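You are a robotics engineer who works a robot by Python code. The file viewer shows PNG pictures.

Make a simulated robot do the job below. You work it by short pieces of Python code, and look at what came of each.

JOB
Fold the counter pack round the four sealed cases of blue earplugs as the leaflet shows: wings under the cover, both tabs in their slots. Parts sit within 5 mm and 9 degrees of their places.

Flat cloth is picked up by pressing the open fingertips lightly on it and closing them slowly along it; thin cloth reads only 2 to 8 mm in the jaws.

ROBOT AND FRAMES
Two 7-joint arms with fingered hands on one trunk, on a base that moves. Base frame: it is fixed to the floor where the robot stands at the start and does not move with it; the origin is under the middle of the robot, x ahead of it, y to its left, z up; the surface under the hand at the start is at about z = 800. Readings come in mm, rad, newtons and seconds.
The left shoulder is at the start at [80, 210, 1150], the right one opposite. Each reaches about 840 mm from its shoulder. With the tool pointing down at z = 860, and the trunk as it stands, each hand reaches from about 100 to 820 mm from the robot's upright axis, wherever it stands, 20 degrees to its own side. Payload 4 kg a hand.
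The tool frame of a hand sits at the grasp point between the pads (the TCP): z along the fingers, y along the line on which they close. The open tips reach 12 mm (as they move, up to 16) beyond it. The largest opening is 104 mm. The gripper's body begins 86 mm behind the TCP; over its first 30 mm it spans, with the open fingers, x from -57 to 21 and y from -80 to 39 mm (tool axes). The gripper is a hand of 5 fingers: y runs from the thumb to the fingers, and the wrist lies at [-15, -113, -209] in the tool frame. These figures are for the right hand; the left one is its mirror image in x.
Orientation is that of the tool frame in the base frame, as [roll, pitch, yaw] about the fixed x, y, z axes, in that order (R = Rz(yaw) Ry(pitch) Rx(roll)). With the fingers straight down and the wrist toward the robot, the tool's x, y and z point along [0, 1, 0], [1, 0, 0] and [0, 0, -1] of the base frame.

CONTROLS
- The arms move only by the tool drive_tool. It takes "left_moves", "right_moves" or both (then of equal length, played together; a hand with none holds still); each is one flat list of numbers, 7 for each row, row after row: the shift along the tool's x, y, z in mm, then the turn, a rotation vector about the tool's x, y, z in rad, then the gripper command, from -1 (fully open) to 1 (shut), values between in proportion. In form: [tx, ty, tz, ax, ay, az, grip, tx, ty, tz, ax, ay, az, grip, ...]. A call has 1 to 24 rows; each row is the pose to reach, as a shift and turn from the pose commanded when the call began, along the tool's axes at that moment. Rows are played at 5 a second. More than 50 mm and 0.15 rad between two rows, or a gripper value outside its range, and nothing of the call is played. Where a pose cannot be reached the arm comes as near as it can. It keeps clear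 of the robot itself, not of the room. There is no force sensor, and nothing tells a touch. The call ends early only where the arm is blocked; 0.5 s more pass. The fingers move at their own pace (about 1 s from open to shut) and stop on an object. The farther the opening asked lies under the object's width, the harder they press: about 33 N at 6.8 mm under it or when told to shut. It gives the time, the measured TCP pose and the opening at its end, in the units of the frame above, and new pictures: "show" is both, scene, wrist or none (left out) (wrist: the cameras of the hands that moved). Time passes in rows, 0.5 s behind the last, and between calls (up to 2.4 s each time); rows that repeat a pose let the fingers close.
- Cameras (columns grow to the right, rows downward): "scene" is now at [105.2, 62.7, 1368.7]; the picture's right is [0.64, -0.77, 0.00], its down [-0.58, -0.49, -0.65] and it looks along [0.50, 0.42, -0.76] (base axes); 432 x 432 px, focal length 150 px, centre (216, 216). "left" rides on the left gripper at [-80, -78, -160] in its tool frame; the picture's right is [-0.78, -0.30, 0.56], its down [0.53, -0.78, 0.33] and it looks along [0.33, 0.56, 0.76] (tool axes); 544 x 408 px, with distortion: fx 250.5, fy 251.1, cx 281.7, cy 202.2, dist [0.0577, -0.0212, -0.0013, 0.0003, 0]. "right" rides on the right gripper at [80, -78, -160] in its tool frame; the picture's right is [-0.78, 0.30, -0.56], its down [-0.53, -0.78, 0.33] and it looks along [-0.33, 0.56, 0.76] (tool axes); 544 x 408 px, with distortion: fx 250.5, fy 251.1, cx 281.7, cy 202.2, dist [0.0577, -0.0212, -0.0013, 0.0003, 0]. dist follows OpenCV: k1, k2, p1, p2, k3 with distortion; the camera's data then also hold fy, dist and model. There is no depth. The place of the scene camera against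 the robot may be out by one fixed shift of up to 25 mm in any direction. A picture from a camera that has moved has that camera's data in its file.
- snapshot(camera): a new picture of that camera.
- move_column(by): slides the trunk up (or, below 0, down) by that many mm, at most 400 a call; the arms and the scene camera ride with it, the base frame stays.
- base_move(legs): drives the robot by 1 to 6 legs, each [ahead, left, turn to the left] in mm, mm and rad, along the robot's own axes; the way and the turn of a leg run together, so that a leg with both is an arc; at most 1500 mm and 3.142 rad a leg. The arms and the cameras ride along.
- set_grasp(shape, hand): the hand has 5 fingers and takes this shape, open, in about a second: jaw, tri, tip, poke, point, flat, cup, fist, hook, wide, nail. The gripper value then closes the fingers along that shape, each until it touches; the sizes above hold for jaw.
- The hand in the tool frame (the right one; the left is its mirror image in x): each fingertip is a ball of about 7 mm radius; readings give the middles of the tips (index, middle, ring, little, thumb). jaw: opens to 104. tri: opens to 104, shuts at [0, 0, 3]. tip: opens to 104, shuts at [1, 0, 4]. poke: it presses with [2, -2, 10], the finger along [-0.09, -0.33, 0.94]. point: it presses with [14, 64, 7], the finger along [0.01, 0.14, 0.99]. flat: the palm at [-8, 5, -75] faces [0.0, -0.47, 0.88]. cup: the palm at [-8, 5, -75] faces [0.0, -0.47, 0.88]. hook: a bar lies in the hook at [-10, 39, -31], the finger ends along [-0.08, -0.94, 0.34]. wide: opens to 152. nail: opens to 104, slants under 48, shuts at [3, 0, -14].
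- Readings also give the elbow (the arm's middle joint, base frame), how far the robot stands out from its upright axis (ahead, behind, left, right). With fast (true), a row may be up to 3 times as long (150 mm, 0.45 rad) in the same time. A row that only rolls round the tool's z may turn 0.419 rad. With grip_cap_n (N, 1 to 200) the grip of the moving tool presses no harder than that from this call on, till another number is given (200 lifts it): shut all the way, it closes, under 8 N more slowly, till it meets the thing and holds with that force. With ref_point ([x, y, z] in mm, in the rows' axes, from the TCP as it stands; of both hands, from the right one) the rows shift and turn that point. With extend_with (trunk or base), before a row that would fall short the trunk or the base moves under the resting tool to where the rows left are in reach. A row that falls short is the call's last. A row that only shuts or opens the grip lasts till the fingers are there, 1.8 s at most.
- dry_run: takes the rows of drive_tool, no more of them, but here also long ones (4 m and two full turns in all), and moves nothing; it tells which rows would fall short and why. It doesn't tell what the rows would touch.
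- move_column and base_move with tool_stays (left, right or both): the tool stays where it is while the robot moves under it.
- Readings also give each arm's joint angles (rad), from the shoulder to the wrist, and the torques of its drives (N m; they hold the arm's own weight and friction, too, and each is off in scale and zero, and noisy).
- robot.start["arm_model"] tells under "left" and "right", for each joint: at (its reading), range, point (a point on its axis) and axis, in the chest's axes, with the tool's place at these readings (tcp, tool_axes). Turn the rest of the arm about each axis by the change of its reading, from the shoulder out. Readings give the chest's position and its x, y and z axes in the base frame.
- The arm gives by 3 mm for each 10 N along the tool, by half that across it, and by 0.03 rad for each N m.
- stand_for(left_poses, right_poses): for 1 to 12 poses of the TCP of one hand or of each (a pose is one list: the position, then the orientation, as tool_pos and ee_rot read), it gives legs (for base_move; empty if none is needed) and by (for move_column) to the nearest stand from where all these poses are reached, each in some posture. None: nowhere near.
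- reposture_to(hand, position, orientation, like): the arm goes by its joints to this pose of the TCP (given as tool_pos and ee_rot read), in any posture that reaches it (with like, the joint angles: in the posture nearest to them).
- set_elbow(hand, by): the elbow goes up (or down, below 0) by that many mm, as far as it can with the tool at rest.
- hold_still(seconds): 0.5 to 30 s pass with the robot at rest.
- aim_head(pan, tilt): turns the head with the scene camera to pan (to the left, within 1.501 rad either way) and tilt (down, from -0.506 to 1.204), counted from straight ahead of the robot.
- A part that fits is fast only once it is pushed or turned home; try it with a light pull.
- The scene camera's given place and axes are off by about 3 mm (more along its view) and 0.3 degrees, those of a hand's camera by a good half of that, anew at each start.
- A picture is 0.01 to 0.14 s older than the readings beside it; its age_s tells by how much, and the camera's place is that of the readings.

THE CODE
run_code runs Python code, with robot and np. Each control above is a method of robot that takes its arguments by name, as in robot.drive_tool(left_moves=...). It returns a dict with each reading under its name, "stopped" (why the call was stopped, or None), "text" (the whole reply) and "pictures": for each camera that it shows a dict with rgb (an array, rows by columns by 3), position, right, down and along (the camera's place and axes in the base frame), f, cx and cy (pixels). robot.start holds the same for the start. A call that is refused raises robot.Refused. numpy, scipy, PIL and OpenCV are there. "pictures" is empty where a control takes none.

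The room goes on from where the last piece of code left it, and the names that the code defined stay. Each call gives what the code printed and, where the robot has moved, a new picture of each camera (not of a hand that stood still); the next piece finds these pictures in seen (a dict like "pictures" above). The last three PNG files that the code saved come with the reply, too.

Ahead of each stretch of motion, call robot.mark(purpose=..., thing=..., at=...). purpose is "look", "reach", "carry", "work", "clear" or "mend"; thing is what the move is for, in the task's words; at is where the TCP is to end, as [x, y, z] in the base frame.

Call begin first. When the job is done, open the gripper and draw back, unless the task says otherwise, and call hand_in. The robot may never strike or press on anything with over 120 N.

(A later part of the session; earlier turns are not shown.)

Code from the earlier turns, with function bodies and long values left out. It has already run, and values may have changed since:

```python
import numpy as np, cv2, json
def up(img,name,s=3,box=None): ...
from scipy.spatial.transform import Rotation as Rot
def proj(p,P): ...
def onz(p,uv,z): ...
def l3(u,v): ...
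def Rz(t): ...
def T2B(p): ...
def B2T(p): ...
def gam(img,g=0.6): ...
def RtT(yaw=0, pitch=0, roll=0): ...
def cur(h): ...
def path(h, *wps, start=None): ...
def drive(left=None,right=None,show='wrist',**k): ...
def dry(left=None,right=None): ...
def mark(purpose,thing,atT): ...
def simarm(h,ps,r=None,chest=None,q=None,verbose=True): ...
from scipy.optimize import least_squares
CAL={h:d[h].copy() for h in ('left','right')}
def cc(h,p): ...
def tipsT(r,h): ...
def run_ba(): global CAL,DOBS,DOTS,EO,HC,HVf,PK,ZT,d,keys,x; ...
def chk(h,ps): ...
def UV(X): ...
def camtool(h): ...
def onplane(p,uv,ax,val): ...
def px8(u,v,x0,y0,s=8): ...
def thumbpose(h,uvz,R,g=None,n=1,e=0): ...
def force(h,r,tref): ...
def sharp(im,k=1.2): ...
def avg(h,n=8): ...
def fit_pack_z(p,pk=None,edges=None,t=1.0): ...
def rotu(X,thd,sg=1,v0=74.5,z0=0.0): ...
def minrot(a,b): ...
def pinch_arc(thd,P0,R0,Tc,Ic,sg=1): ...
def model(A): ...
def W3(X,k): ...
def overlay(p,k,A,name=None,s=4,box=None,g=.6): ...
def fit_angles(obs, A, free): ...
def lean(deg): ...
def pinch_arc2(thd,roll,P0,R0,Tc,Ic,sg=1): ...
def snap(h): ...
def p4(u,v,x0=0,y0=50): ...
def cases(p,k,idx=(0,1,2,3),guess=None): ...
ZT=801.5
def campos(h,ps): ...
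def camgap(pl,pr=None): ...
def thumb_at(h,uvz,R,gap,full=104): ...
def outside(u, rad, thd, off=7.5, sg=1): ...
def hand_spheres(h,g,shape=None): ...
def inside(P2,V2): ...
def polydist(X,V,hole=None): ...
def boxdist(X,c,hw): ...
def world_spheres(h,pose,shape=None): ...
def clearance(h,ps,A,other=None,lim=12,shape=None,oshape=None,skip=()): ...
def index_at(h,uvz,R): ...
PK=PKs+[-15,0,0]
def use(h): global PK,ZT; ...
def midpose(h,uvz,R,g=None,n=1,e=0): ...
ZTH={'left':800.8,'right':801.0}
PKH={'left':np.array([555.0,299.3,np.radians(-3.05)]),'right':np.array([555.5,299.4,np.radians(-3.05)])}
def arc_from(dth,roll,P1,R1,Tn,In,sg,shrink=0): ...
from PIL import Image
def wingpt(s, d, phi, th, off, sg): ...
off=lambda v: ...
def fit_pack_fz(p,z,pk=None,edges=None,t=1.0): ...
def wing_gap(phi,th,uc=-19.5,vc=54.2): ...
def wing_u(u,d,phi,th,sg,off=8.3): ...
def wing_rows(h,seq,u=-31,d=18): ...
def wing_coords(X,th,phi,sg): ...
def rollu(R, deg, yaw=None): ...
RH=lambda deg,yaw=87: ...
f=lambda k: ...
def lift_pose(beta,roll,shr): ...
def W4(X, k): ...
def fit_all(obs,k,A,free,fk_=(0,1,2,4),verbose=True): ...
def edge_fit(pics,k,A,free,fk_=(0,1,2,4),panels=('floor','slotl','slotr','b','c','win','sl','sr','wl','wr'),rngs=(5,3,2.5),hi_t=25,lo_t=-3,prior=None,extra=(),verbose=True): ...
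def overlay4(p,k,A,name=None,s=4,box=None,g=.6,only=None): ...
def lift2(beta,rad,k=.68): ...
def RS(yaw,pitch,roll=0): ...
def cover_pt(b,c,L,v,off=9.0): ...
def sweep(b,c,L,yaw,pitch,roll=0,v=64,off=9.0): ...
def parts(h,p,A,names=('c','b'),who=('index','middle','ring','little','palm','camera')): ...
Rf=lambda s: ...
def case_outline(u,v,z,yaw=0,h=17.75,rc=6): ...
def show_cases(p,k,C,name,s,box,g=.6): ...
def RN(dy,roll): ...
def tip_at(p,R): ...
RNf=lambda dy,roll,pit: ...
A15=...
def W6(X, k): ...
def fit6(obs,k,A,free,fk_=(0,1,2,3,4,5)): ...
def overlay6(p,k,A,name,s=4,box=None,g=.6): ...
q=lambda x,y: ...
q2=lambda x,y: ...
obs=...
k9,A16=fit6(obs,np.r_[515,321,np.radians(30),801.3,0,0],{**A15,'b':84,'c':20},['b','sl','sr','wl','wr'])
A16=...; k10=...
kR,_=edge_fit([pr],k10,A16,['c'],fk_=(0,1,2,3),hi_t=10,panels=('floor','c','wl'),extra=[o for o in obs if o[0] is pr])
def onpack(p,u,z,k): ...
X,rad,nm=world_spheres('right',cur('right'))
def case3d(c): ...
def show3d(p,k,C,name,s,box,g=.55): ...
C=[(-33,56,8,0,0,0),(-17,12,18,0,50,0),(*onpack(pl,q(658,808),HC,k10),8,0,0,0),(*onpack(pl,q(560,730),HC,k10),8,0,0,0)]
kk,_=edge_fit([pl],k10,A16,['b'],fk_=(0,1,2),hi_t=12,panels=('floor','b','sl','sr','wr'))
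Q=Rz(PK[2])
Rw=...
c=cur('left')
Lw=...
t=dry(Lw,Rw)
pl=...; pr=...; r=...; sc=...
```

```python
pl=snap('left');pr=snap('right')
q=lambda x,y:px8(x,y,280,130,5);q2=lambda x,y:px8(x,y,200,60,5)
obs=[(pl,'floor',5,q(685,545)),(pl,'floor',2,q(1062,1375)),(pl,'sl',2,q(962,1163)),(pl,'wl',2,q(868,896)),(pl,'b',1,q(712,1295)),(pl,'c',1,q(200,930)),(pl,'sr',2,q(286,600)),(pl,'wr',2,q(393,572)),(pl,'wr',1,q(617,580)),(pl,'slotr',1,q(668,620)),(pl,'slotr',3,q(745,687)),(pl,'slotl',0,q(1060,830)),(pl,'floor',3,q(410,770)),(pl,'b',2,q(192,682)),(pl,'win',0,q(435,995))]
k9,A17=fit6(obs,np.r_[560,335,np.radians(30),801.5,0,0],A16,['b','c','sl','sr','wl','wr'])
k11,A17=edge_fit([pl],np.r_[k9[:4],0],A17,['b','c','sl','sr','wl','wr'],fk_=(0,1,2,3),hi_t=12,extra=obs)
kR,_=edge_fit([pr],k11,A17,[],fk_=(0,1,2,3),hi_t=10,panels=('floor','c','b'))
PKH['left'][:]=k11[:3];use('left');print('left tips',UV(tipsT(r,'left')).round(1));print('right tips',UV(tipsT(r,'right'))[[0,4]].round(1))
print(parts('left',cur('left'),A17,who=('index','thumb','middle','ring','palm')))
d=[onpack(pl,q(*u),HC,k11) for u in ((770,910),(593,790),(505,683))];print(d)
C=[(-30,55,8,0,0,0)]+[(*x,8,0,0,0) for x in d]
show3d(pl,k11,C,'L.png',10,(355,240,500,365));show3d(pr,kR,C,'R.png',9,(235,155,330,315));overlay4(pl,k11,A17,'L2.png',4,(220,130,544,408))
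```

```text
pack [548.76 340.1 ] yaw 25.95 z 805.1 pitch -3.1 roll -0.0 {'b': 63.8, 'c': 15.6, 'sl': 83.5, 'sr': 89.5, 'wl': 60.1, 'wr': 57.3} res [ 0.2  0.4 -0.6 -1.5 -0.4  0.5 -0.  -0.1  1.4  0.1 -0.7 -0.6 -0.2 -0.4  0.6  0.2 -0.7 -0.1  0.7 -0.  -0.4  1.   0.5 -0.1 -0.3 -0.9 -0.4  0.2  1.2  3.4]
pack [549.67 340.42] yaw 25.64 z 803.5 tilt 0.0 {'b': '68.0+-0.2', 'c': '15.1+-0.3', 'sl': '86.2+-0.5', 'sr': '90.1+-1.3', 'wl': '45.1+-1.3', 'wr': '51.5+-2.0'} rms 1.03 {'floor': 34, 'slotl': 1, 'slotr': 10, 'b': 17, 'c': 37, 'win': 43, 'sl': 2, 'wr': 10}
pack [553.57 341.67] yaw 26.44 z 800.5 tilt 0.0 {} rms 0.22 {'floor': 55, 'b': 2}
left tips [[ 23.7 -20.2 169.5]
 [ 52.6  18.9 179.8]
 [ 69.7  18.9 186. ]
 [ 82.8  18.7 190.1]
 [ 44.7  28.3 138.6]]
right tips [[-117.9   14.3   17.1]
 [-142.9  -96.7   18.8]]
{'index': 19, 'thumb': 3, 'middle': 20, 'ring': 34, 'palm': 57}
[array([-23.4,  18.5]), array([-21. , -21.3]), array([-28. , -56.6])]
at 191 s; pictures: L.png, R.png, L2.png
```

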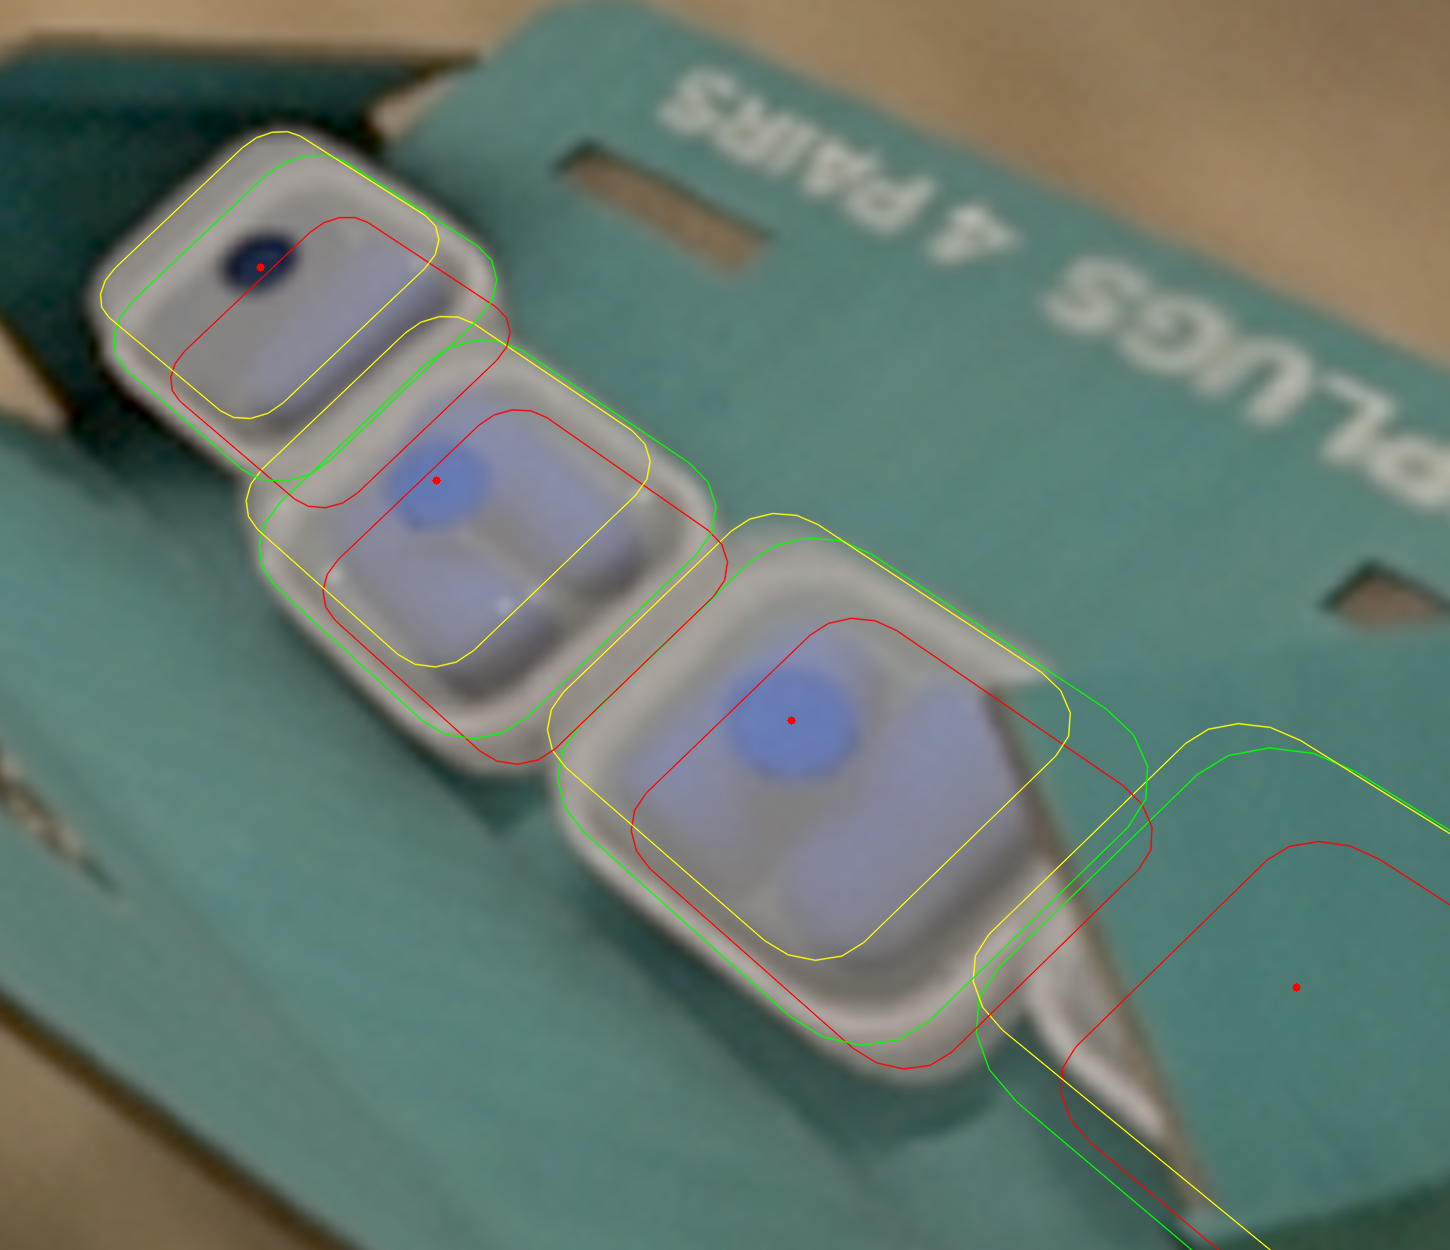

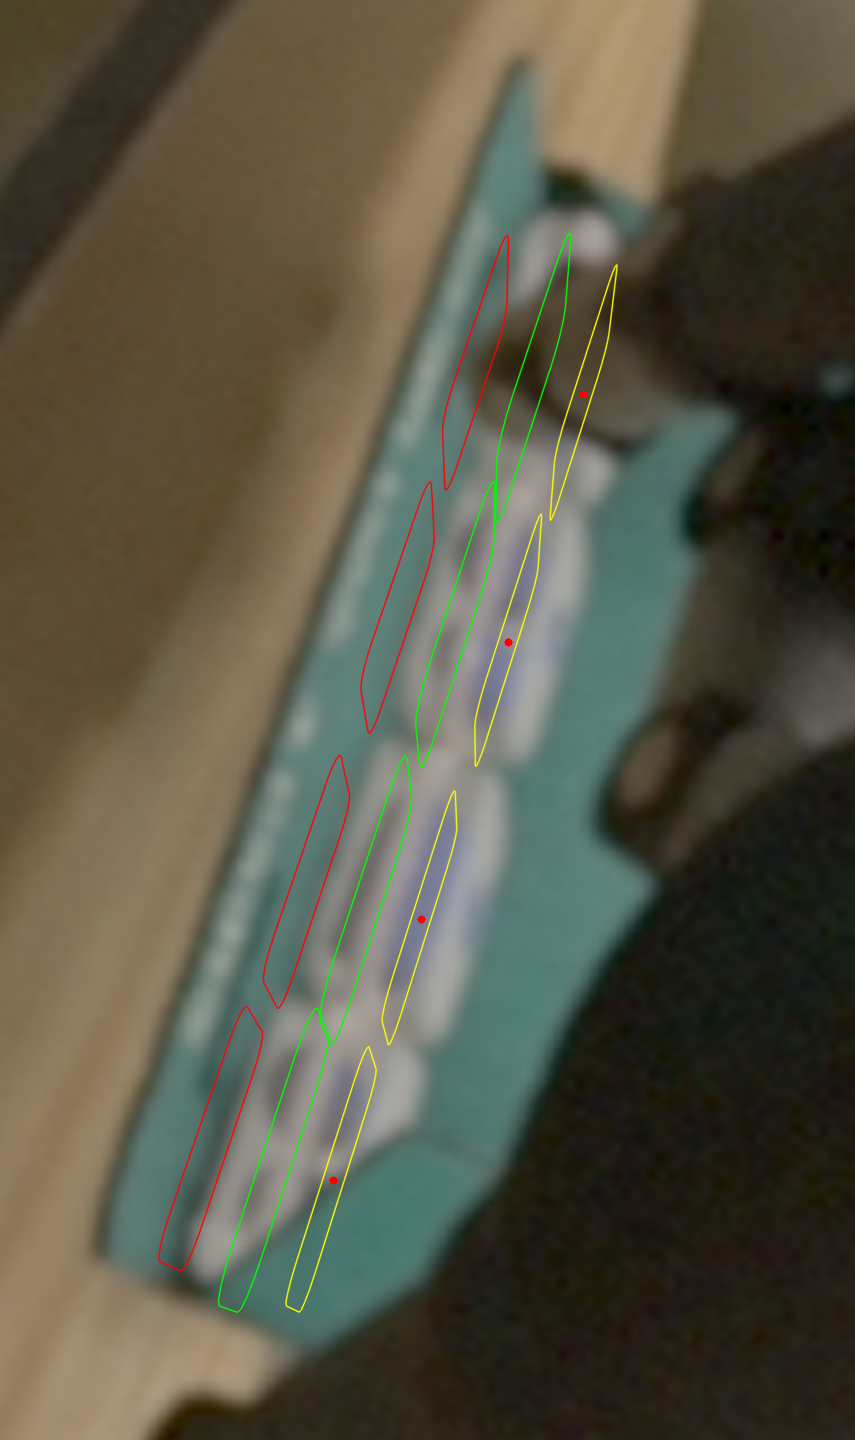

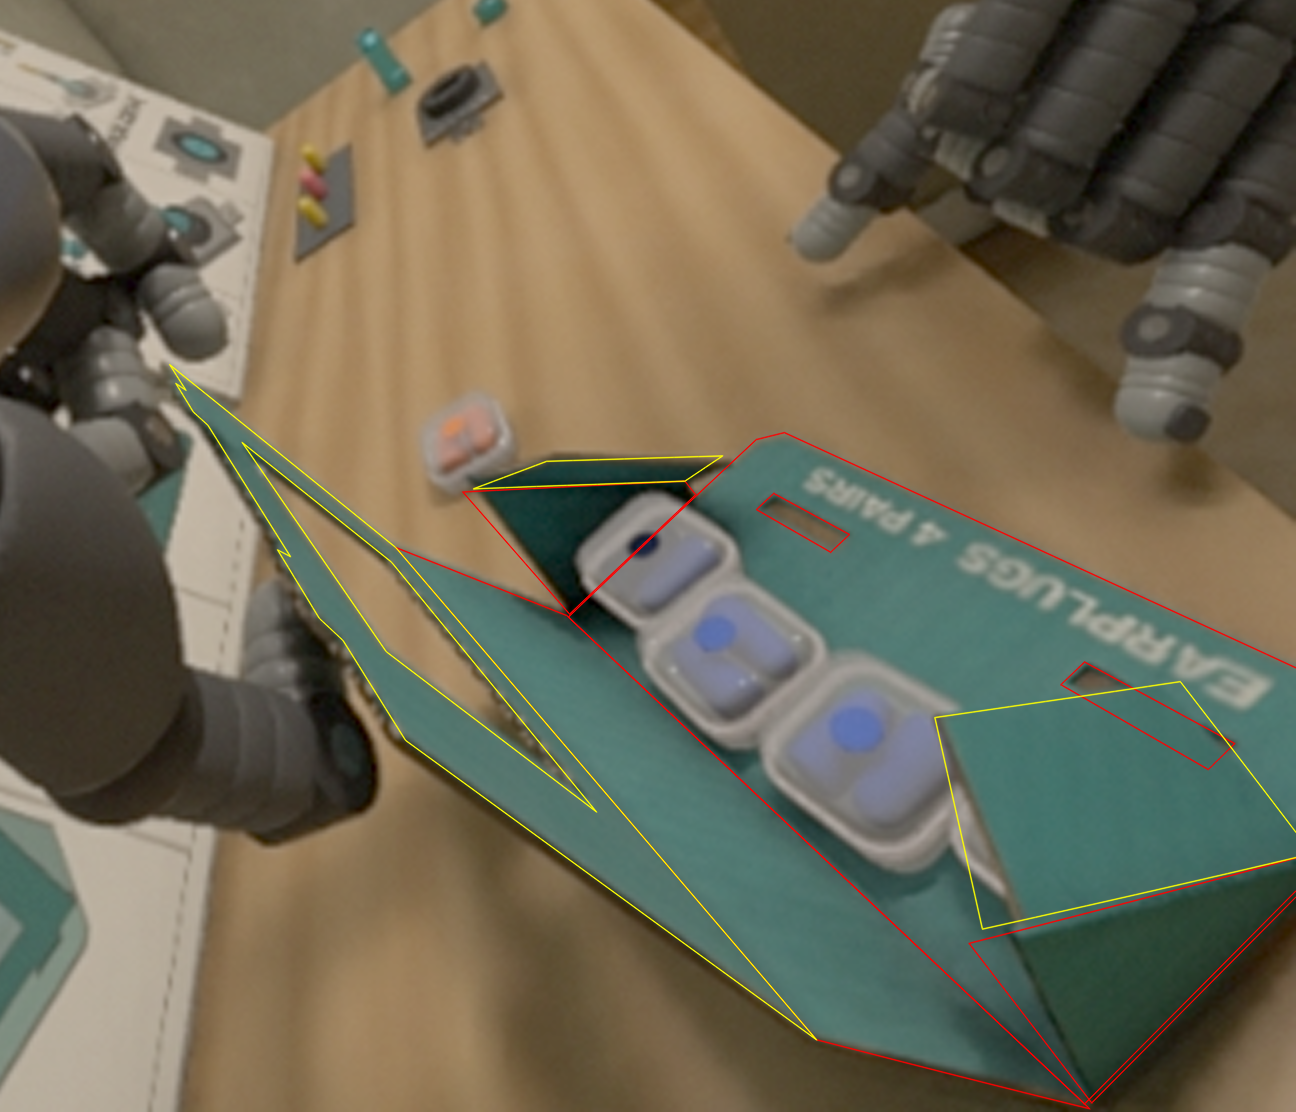

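```python
PKH['left'][:]=[549,340.2,np.radians(25.9)];PKH['right'][:]=[550.5,341,np.radians(26)];use('left')
c=cur('left');toff=np.array([-0.9,-30.3,-14.2]);T0=c[0]+c[1]@toff;Q=Rz(PK[2]);Lw=[]
for d,pt in (([2,0,-4],2),([6,0,-8],5),([12,0,-11],8),([21,0,-11],9),([31,0,-8],8),([40,0,-3],5),([45,0,0],3)):
    R_=c[1]@Rot.from_euler('x',-pt,degrees=True).as_matrix();Lw.append((T0+Q@np.array(d,float)-R_@toff,R_,c[2]))
def RF(yaw=77,roll=77,bank=8):
    R_=Rz(PK[2]+np.radians(yaw-90))@Rot.from_rotvec([-np.radians(bank),0,0]).as_matrix()@rollu(RtT(90,0),roll,yaw=0.);return R_
use('right');tip=np.array([-0.4,54.1,4.4])
Rw=path('right',(*tip_at((-88,44,15),RF()),7,1))
chk('left',Lw);chk('right',Rw)
use('left');AF={**A17,'b':67,'c':15,'sl':83.5,'sr':91,'wl':59,'wr':56}
for p in Lw: print(parts('left',p,AF,who=('index','thumb','middle')),end=' ')
use('right');print();clearance('right',Rw[-1:]+[tip_at((-46.5,v,10.5),RF()) for v in (46,18,-20,-46)],AF,lim=10)
for v in (46,-46):
    X,rad,nm=world_spheres('right',tip_at((-46.5,v,10.5),RF()));print('camera',X[-4].round(),X[-1].round(),'thenar z',(X[23,2]-ZT-24).round(1))
t=dry(Lw,Rw);simarm('right',Rw[-1:]);simarm('left',Lw[-1:])
```

```text
left 7 rows, max step 10.2 mm 0.052 rad
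right 7 rows, max step 7.4 mm 0.066 rad
{'index': 17, 'thumb': 4, 'middle': 18} {'index': 14, 'thumb': 8, 'middle': 18} {'index': 12, 'thumb': 15, 'middle': 21} {'index': 15, 'thumb': 24, 'middle': 29} {'index': 22, 'thumb': 33, 'middle': 38} {'index': 30, 'thumb': 41, 'middle': 48} {'index': 34, 'thumb': 46, 'middle': 53} 
right 0 table/index 6
right 1 wl/index 2, cases/index 3, table/index 2
right 2 cases/index 3, table/index 2
right 3 cases/index 3, table/index 2
right 4 cases/index 3, table/index 2
camera [336. 178. 788.] [343. 187. 832.] thenar z 16.4
camera [376.  95. 788.] [384. 104. 832.] thenar z 16.4
every row is in reach
left fingertips at the last pose, as now bent (base frame): [[485.0, 524.0, 973.0], [478.0, 572.0, 981.0], [491.0, 585.0, 986.0], [500.0, 593.0, 990.0], [468.0, 572.0, 939.0]]
right fingertips at the last pose, as now bent (base frame): [[328.0, 460.0, 817.0], [315.0, 389.0, 845.0], [311.0, 386.0, 863.0], [307.0, 385.0, 875.0], [383.0, 363.0, 833.0]]
right 0 q [-1.1  -0.01  0.06  1.69 -0.63 -0.46 -0.9 ] err 0.0 elb [ 163. -126.  849.] wr [288. 143. 902.]
left 0 q [ 0.57  1.26 -0.9   0.43  2.09 -1.86 -1.7 ] err 0.0 elb [ 340.  500. 1045.] wr [ 628.  587. 1047.]
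at 194 s; pictures: scene
```

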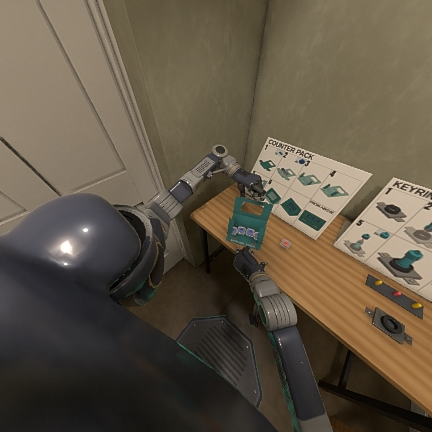

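```python
use('left');c=cur('left');Lw=[]
for d,pt in (([2,0,-4],2),([6,0,-8],4),([12,0,-11],6),([19,-1,-11],7),([26,-2,-8],6),([31,-3,-4],4),([33,-4,-2],2)):
    R_=c[1]@Rot.from_euler('x',-pt,degrees=True).as_matrix();Lw.append((T0+np.array(d,float)-R_@toff,R_,c[2]))
o=simarm('left',Lw,verbose=False);print([x[3][1].round() for x in o])
mark('mend','cover of the counter pack',Lw[-1][0])
r=drive(Lw,Rw,show='both')
pl=snap('left');pr=snap('right')
k11,A17=edge_fit([pl],np.r_[549.5,340.5,np.radians(26),801.3,0],AF,['b','c','sr'],fk_=(0,1,2,3),hi_t=12,rngs=(8,5,3,2.5),panels=('floor','slotr','b','c','win','sr'))
kR,_=edge_fit([pr],k11,A17,[],fk_=(0,1,2,3),hi_t=10,panels=('floor','c','b'))
overlay4(pl,k11,A17,'L.png',5,(260,130,544,408));overlay4(pr,kR,A17,'R.png',5,(170,90,430,380))
```

```text
[np.float64(565.0), np.float64(569.0), np.float64(572.0), np.float64(573.0), np.float64(570.0), np.float64(566.0), np.float64(561.0)]
t 196.0 stopped None
left T [611.65 347.94 943.7 ] meas-cmd [-0.56  0.17  1.33] rot [-3.83  2.87  3.17] gap 45.8 elbowT [ 325.  504. 1020.] q [ 0.62  1.18 -0.89  0.65  2.06 -1.77 -1.58]
right T [458.31 287.35 825.  ] meas-cmd [-1.58 -1.52  0.28] rot [-3.95 -3.91  8.11] gap 94.8 elbowT [ 163. -127.  850.] q [-1.09 -0.02  0.05  1.7  -0.64 -0.46 -0.89]
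pack [547.4  336.27] yaw 25.68 z 801.3 tilt 0.0 {'b': '62.1+-0.3', 'c': '19.6+-0.4', 'sr': '88.9+-2.8'} rms 0.49 {'floor': 25, 'slotr': 12, 'b': 36, 'c': 17, 'win': 20, 'sr': 10}
numpy/_core/fromnumeric.py:3860: RuntimeWarning: Mean of empty slice.
  return _methods._mean(a, axis=axis, dtype=dtype,
numpy/_core/_methods.py:144: RuntimeWarning: invalid value encountered in scalar divide
  ret = ret.dtype.type(ret / rcount)
pack [4157.66 1333.94] yaw -71.13 z 958.9 tilt 0.0 {} rms nan {}
at 197 s; pictures: scene, right, left, L.png, R.png
```

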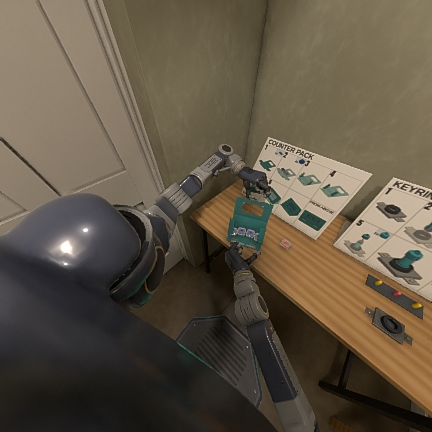

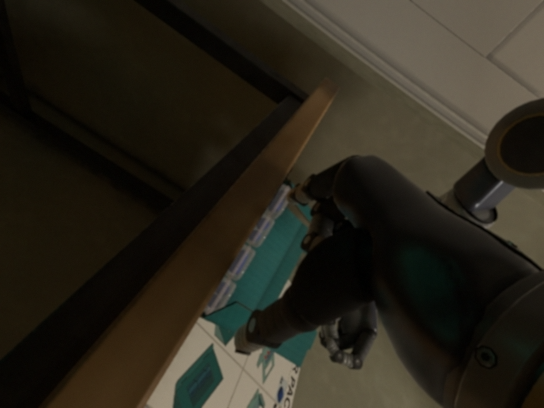

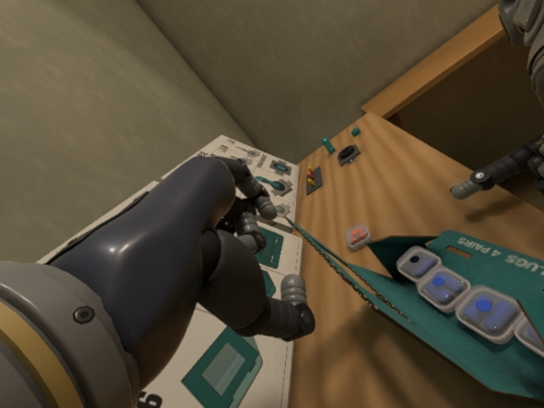

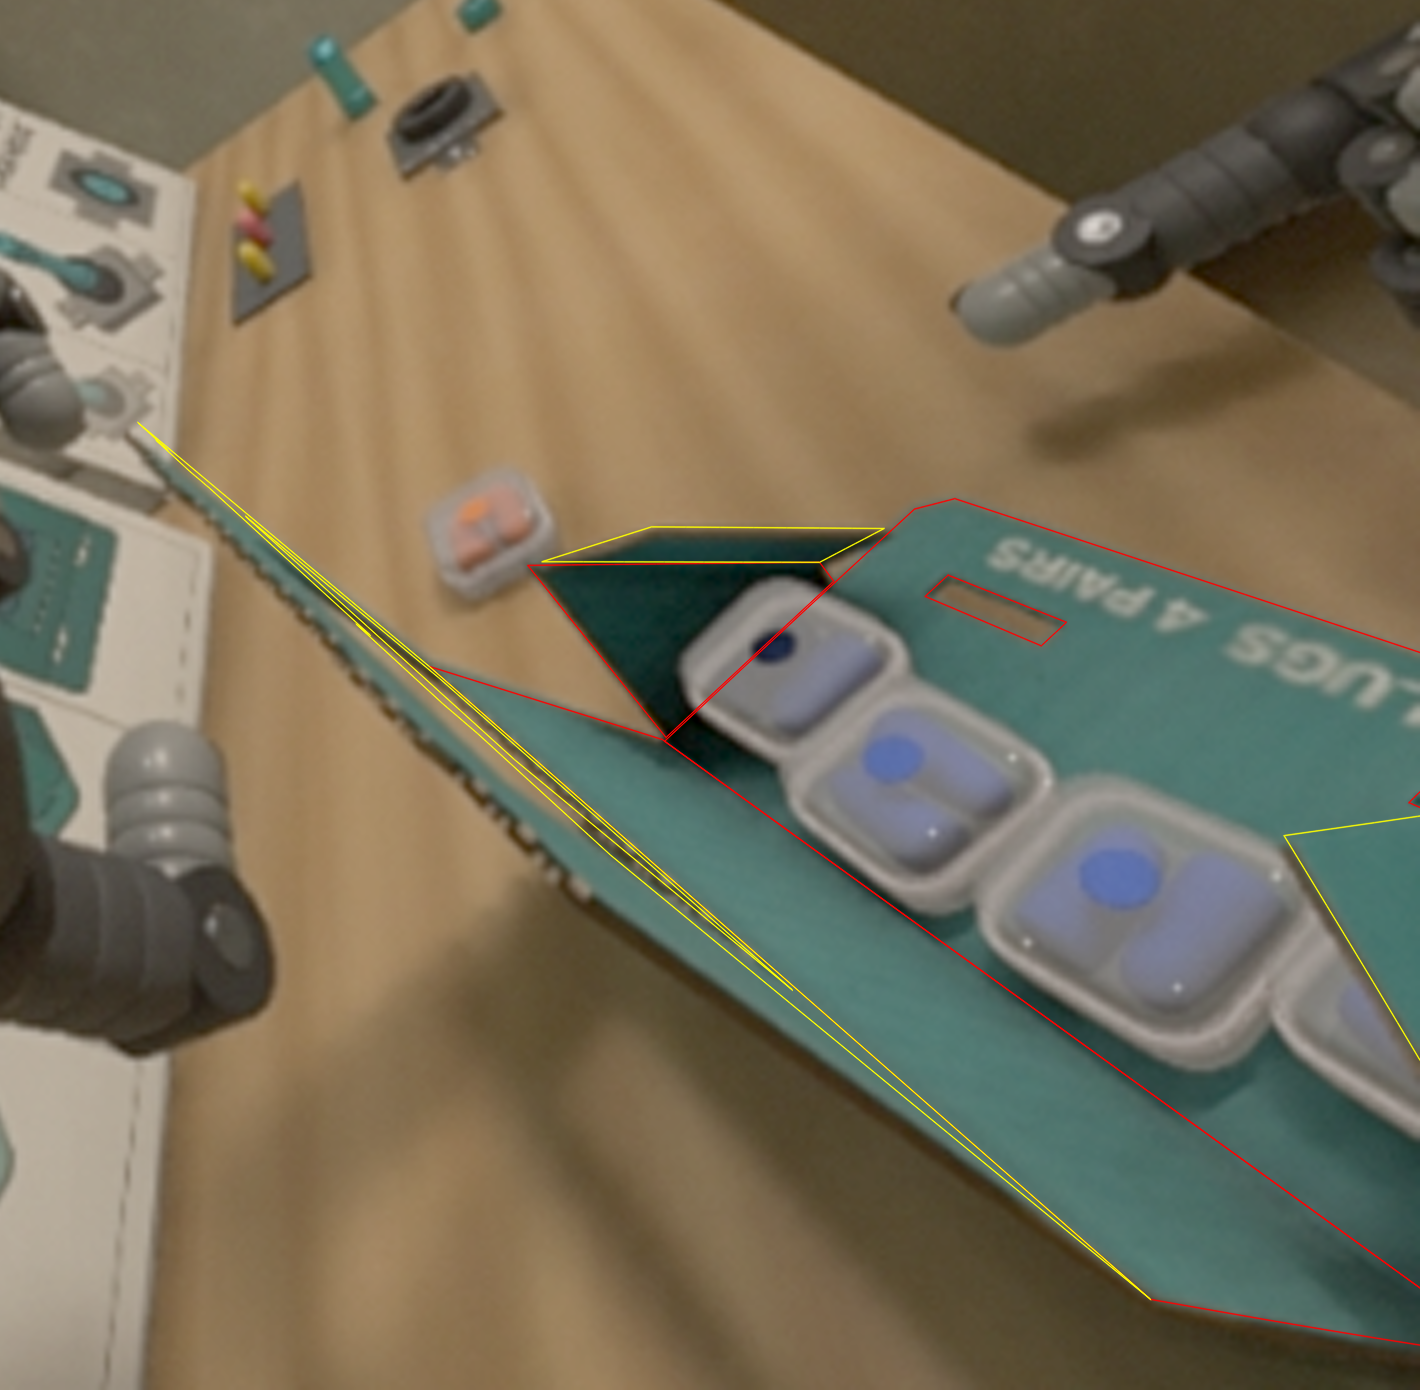

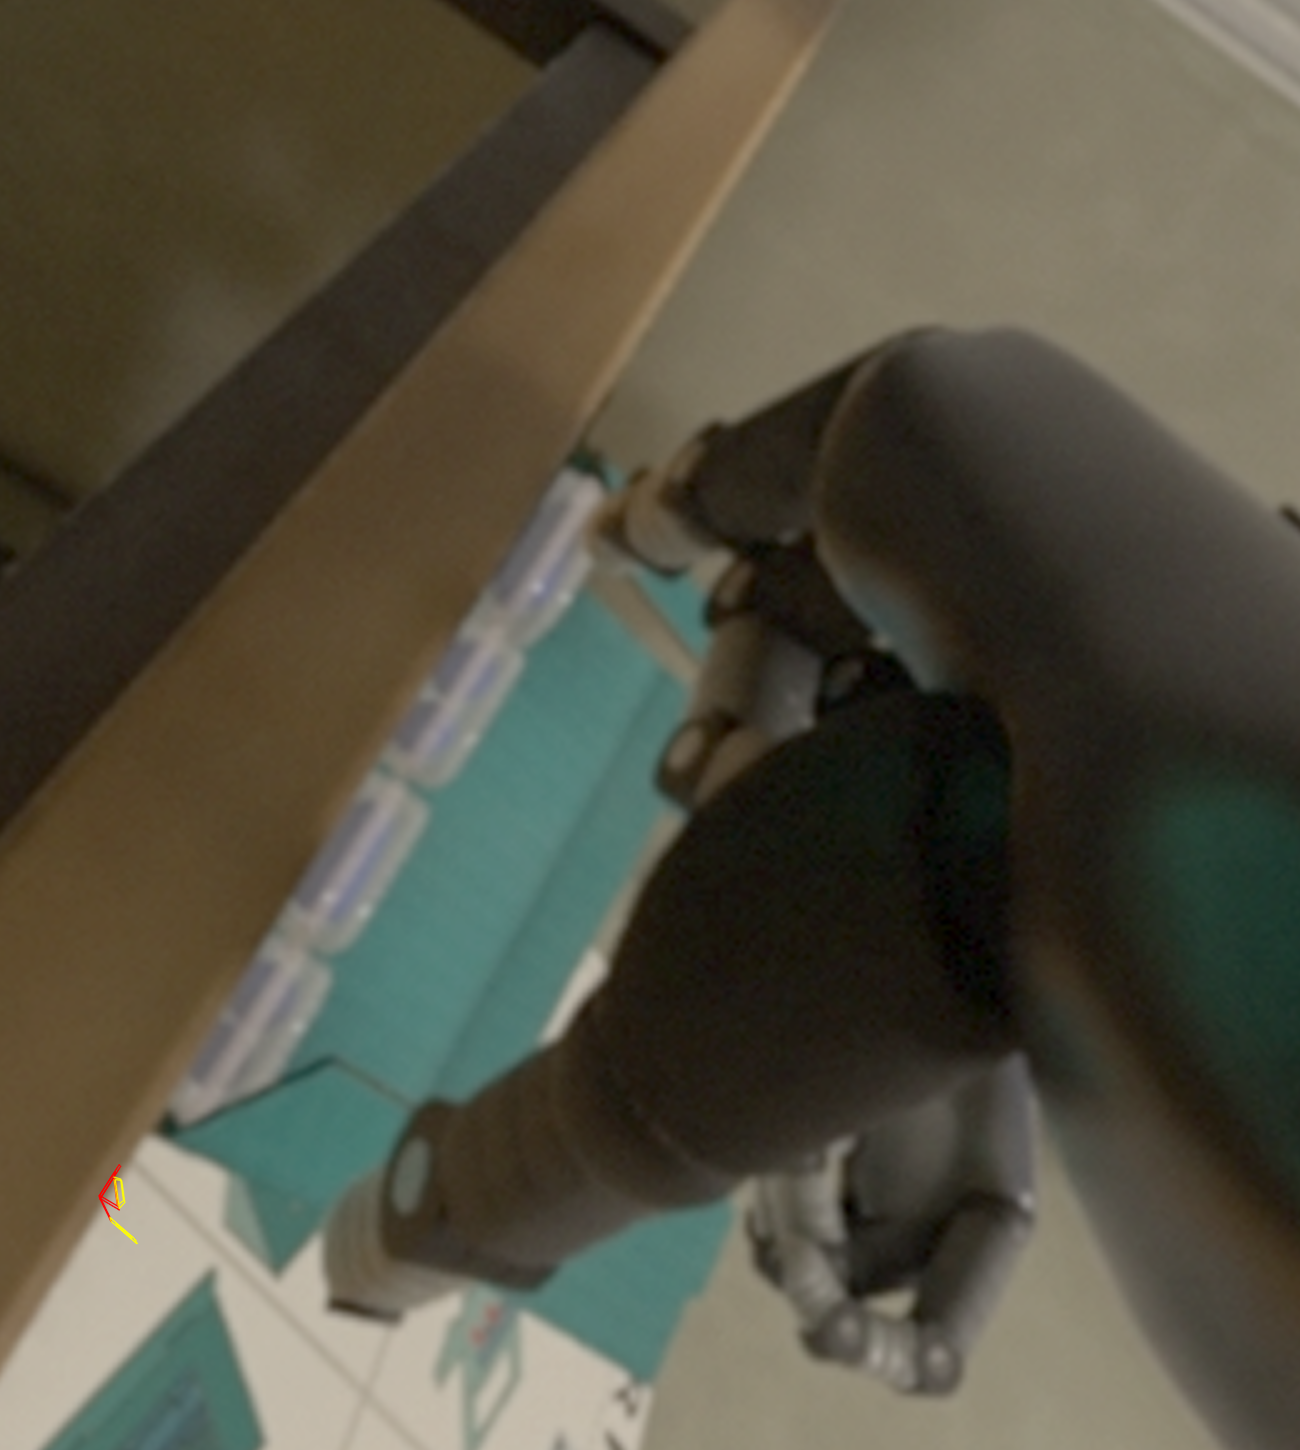

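```python
pl=snap('left');q=lambda x,y:px8(x,y,260,130,5)
ex=[(pl,'c',1,q(592,893)),(pl,'c',10,q(130,432)),(pl,'b',1,q(1150,1298)),(pl,'sr',2,q(530,566)),(pl,'wr',1,q(885,532))]
k11,A17=edge_fit([pl],k11,{**A17,'c':14},['b','c','sr'],fk_=(0,1,2,3),hi_t=12,panels=('floor','slotr','b','c','win','sr'),extra=ex)
PKH['left'][:]=k11[:3];ZTH['left']=k11[3];use('left')
d=[onpack(pl,q(*u),HC,k11) for u in ((1118,878),(892,758),(773,645))];print(d)
C=[(-32,56,8,0,0,0)]+[(*x,8,0,0,0) for x in d]
show3d(pl,k11,C,'L.png',9,(385,235,544,365))
tt=tipsT(r,'right');print('right tips',UV(tt)[[0,4]]);print('thumb proj',proj(pl,T2B(tt[4])),'seen',q(1000,306));
X=B2T(onz(pl,np.array(q(1000,306)),tt[4][2]));print('seen - read',UV(X)-UV(tt[4]))
sc=robot.snapshot(camera='scene')['pictures']['scene'];up(gam(sc['rgb'],.7),'S.png',16,box=(220,190,285,265))
```

```text
pack [547.34 336.92] yaw 25.54 z 801.5 tilt 0.0 {'b': '63.0+-0.2', 'c': '16.3+-0.2', 'sr': '89.5+-0.7'} rms 0.45 {'floor': 24, 'slotr': 12, 'b': 35, 'c': 50, 'win': 25, 'sr': 12}
[array([-20.9,  19.2]), array([-19. , -20.1]), array([-27.2, -57.1])]
right tips [[ -86.22   45.     15.09]
 [-112.27  -64.52   31.2 ]]
thumb proj [460.42 194.3 ] seen (459.6, 190.8)
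seen - read [-4.63 -4.64  0.  ]
at 201 s; pictures: L.png, S.png
```

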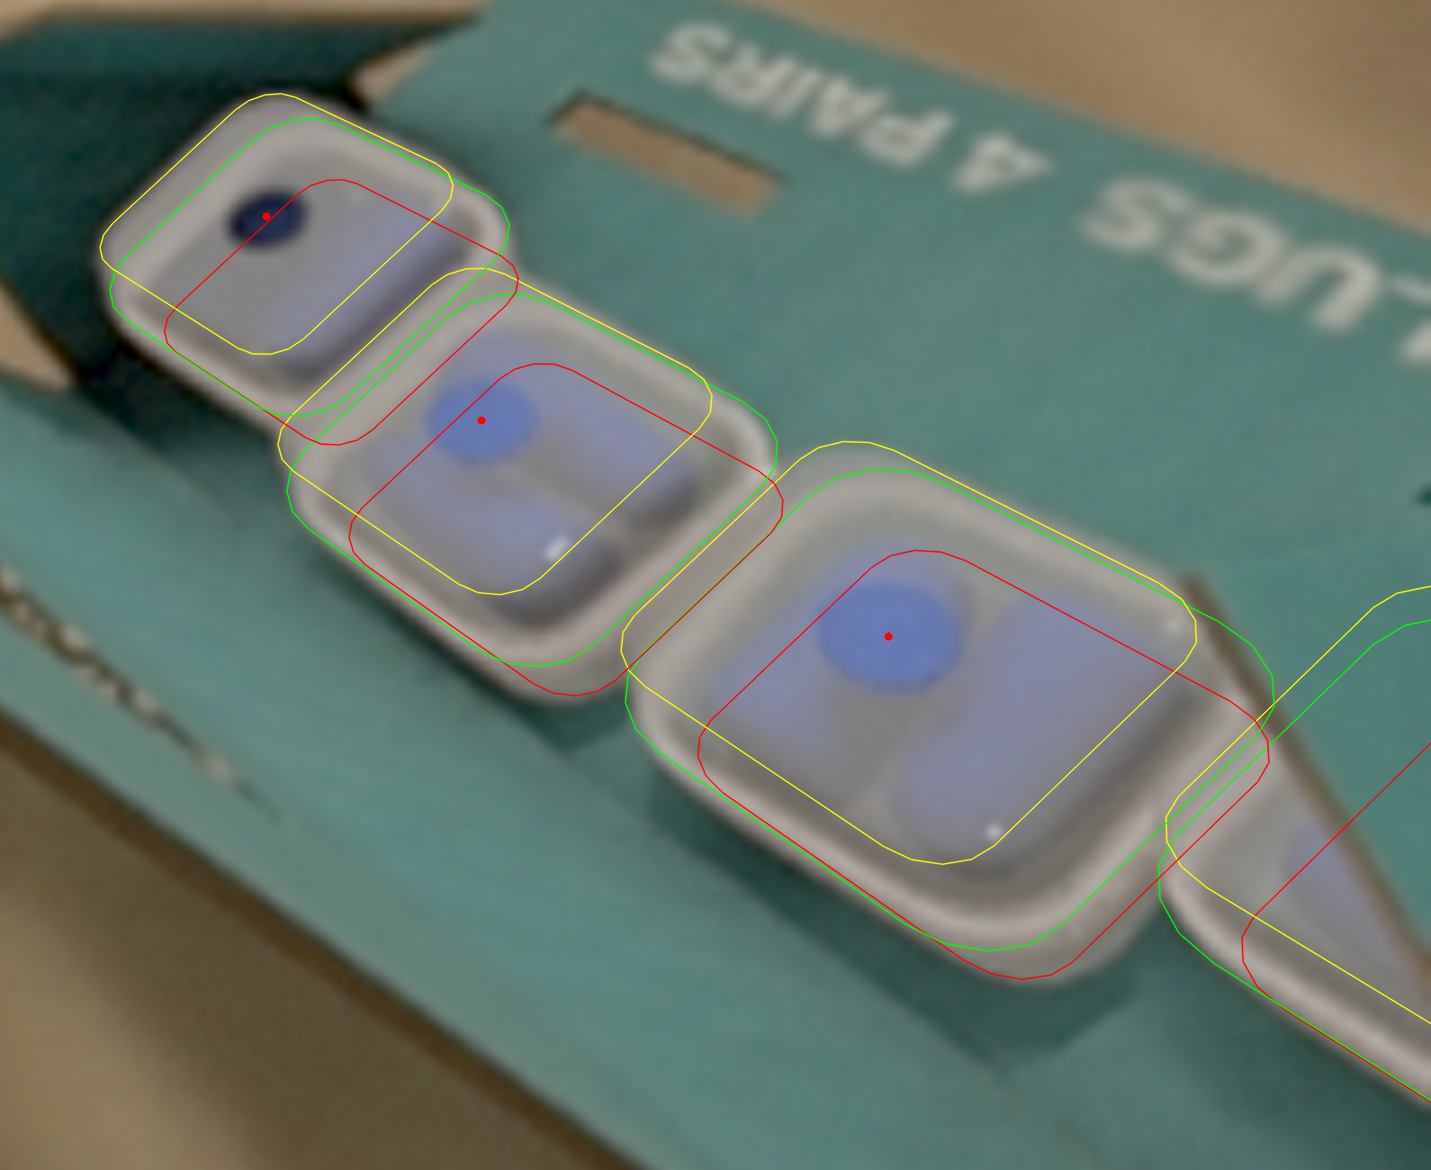

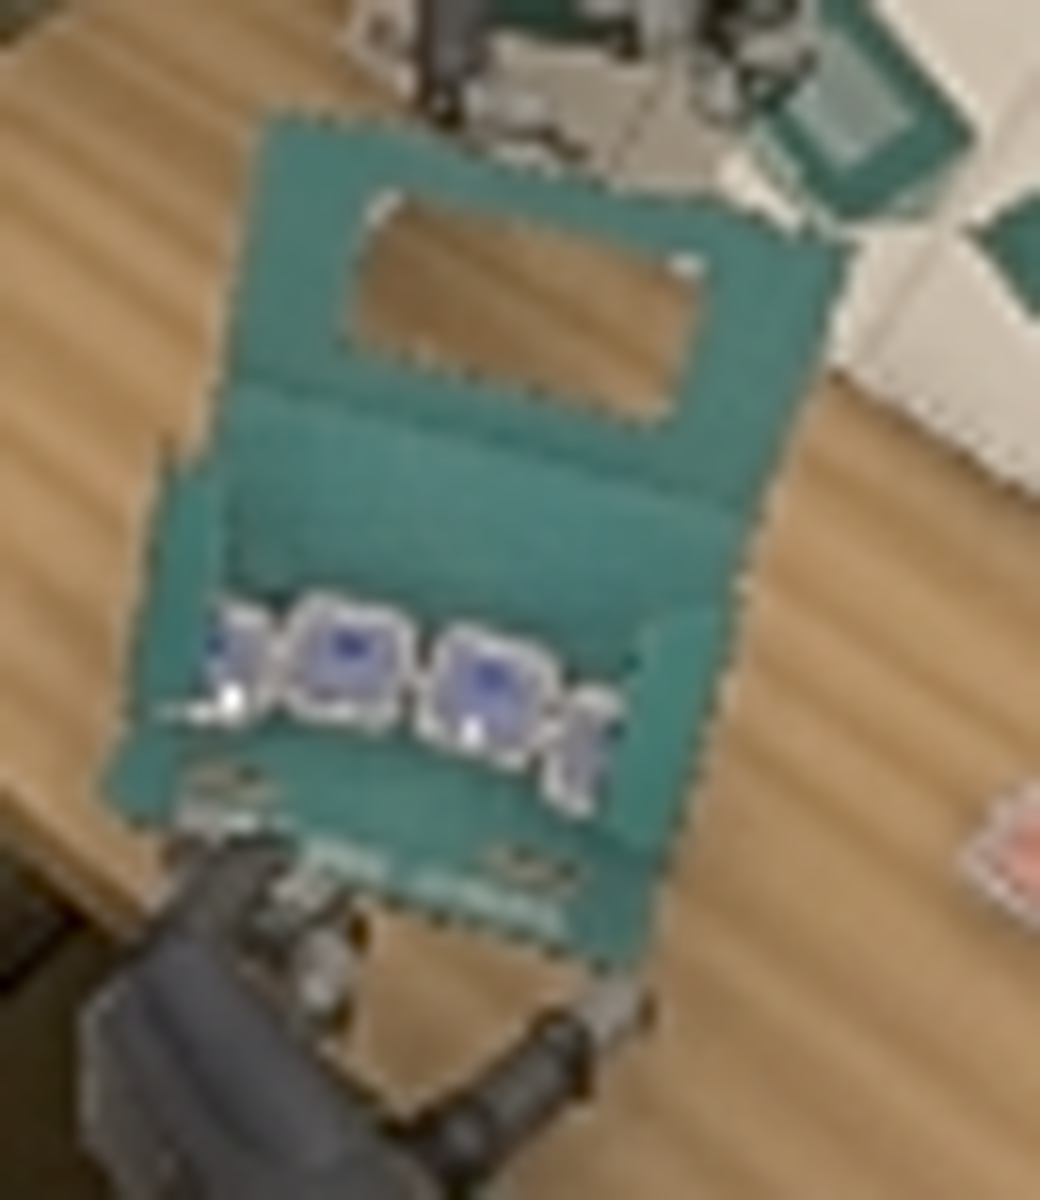

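```python
pl=snap('left');kk,_=edge_fit([pl],k11,A17,[],fk_=(0,1,2),hi_t=12,panels=('floor','slotr','b','c','win','sr'))
PKH['right'][:]=k11[:3]+[1.8,1.2,0];ZTH['right']=801.7;use('right');R_=RF()
W=[(-78,46,12.5),(-67,46.8,10.8),(-58,47,10.5),(-52,47,10.5),(-47.5,47,10.5),(-45,47,10.5),(-45,47,10.5),(-52,43,11),(-58,28,12),(-60,4,12),(-60,-22,11.5),(-59,-40,10.7),(-56,-46.5,10.5),(-51,-47,10.5),(-47,-47,10.5),(-45,-47,10.5)]
Rw=[tip_at(p,R_) for p in W];chk('right',Rw);clearance('right',Rw,AF,lim=2.5);t=dry(None,Rw)
if 'every row is in reach' in t and np.linalg.norm(kk[:2]-k11[:2])<1.5:
    mark('mend','the two end cases of blue earplugs',Rw[-1][0])
    r=drive(None,Rw,show='scene');print(r['right_fingertips'][0],UV(tipsT(r,'right')[0]))
    pl=snap('left');sc=r['pictures']['scene']
    k12,A18=edge_fit([pl],k11,A17,['b','c'],fk_=(0,1,2),hi_t=12,panels=('floor','slotr','b','c','win','sr'))
    cl=cases(pl,k12[:4],(1,2,3));C=[(-20,56,8,0,0,0)]+[(*cl[i],8,0,0,0) for i in (1,2,3)]
    show3d(pl,k12,C,'L.png',9,(385,235,544,365));up(gam(sc['rgb'],.7),'S.png',16,box=(220,190,285,265))
```

```text
pack [547.52 336.47] yaw 25.47 z 801.5 tilt 0.0 {} rms 0.43 {'floor': 25, 'slotr': 12, 'b': 29, 'c': 53, 'win': 25, 'sr': 12}
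right 16 rows, max step 26.0 mm 0.008 rad
right 1 table/index 2
right 2 table/index 2
right 3 table/index 2
right 4 wl/index 2, table/index 2
right 5 wl/index 1, cases/index 1, table/index 2
right 6 wl/index 1, cases/index 1, table/index 2
right 7 table/index 2
right 11 table/index 2
right 12 table/index 2
right 13 table/index 2
right 14 table/index 2
right 15 cases/index 1, table/index 2
every row is in reach
right fingertips at the last pose, as now bent (base frame): [[421.0, 421.0, 812.0], [407.0, 349.0, 841.0], [404.0, 347.0, 858.0], [399.0, 345.0, 871.0], [475.0, 323.0, 829.0]]
t 209.0 stopped None
right T [535.53 221.24 821.1 ] meas-cmd [-0.61 -1.91  0.78] rot [-3.19 -1.69  6.84] gap 94.8 elbowT [ 151. -134.  852.] q [-0.95 -0.06  0.27  1.72  0.22 -0.36 -1.76]
[-0.4, 54.1, 4.4] [-46.72 -48.38  11.09]
pack [547.43 336.99] yaw 25.43 z 801.5 tilt 0.0 {'b': '63.2+-0.1', 'c': '15.9+-0.2'} rms 0.45 {'floor': 14, 'slotr': 6, 'b': 28, 'c': 54, 'win': 25, 'sr': 12}
cases {1: array([-21.1,  19.1]), 2: array([-19.1, -20.1]), 3: array([-22.5, -57.1])}
at 210 s; pictures: scene, right, L.png, S.png
```

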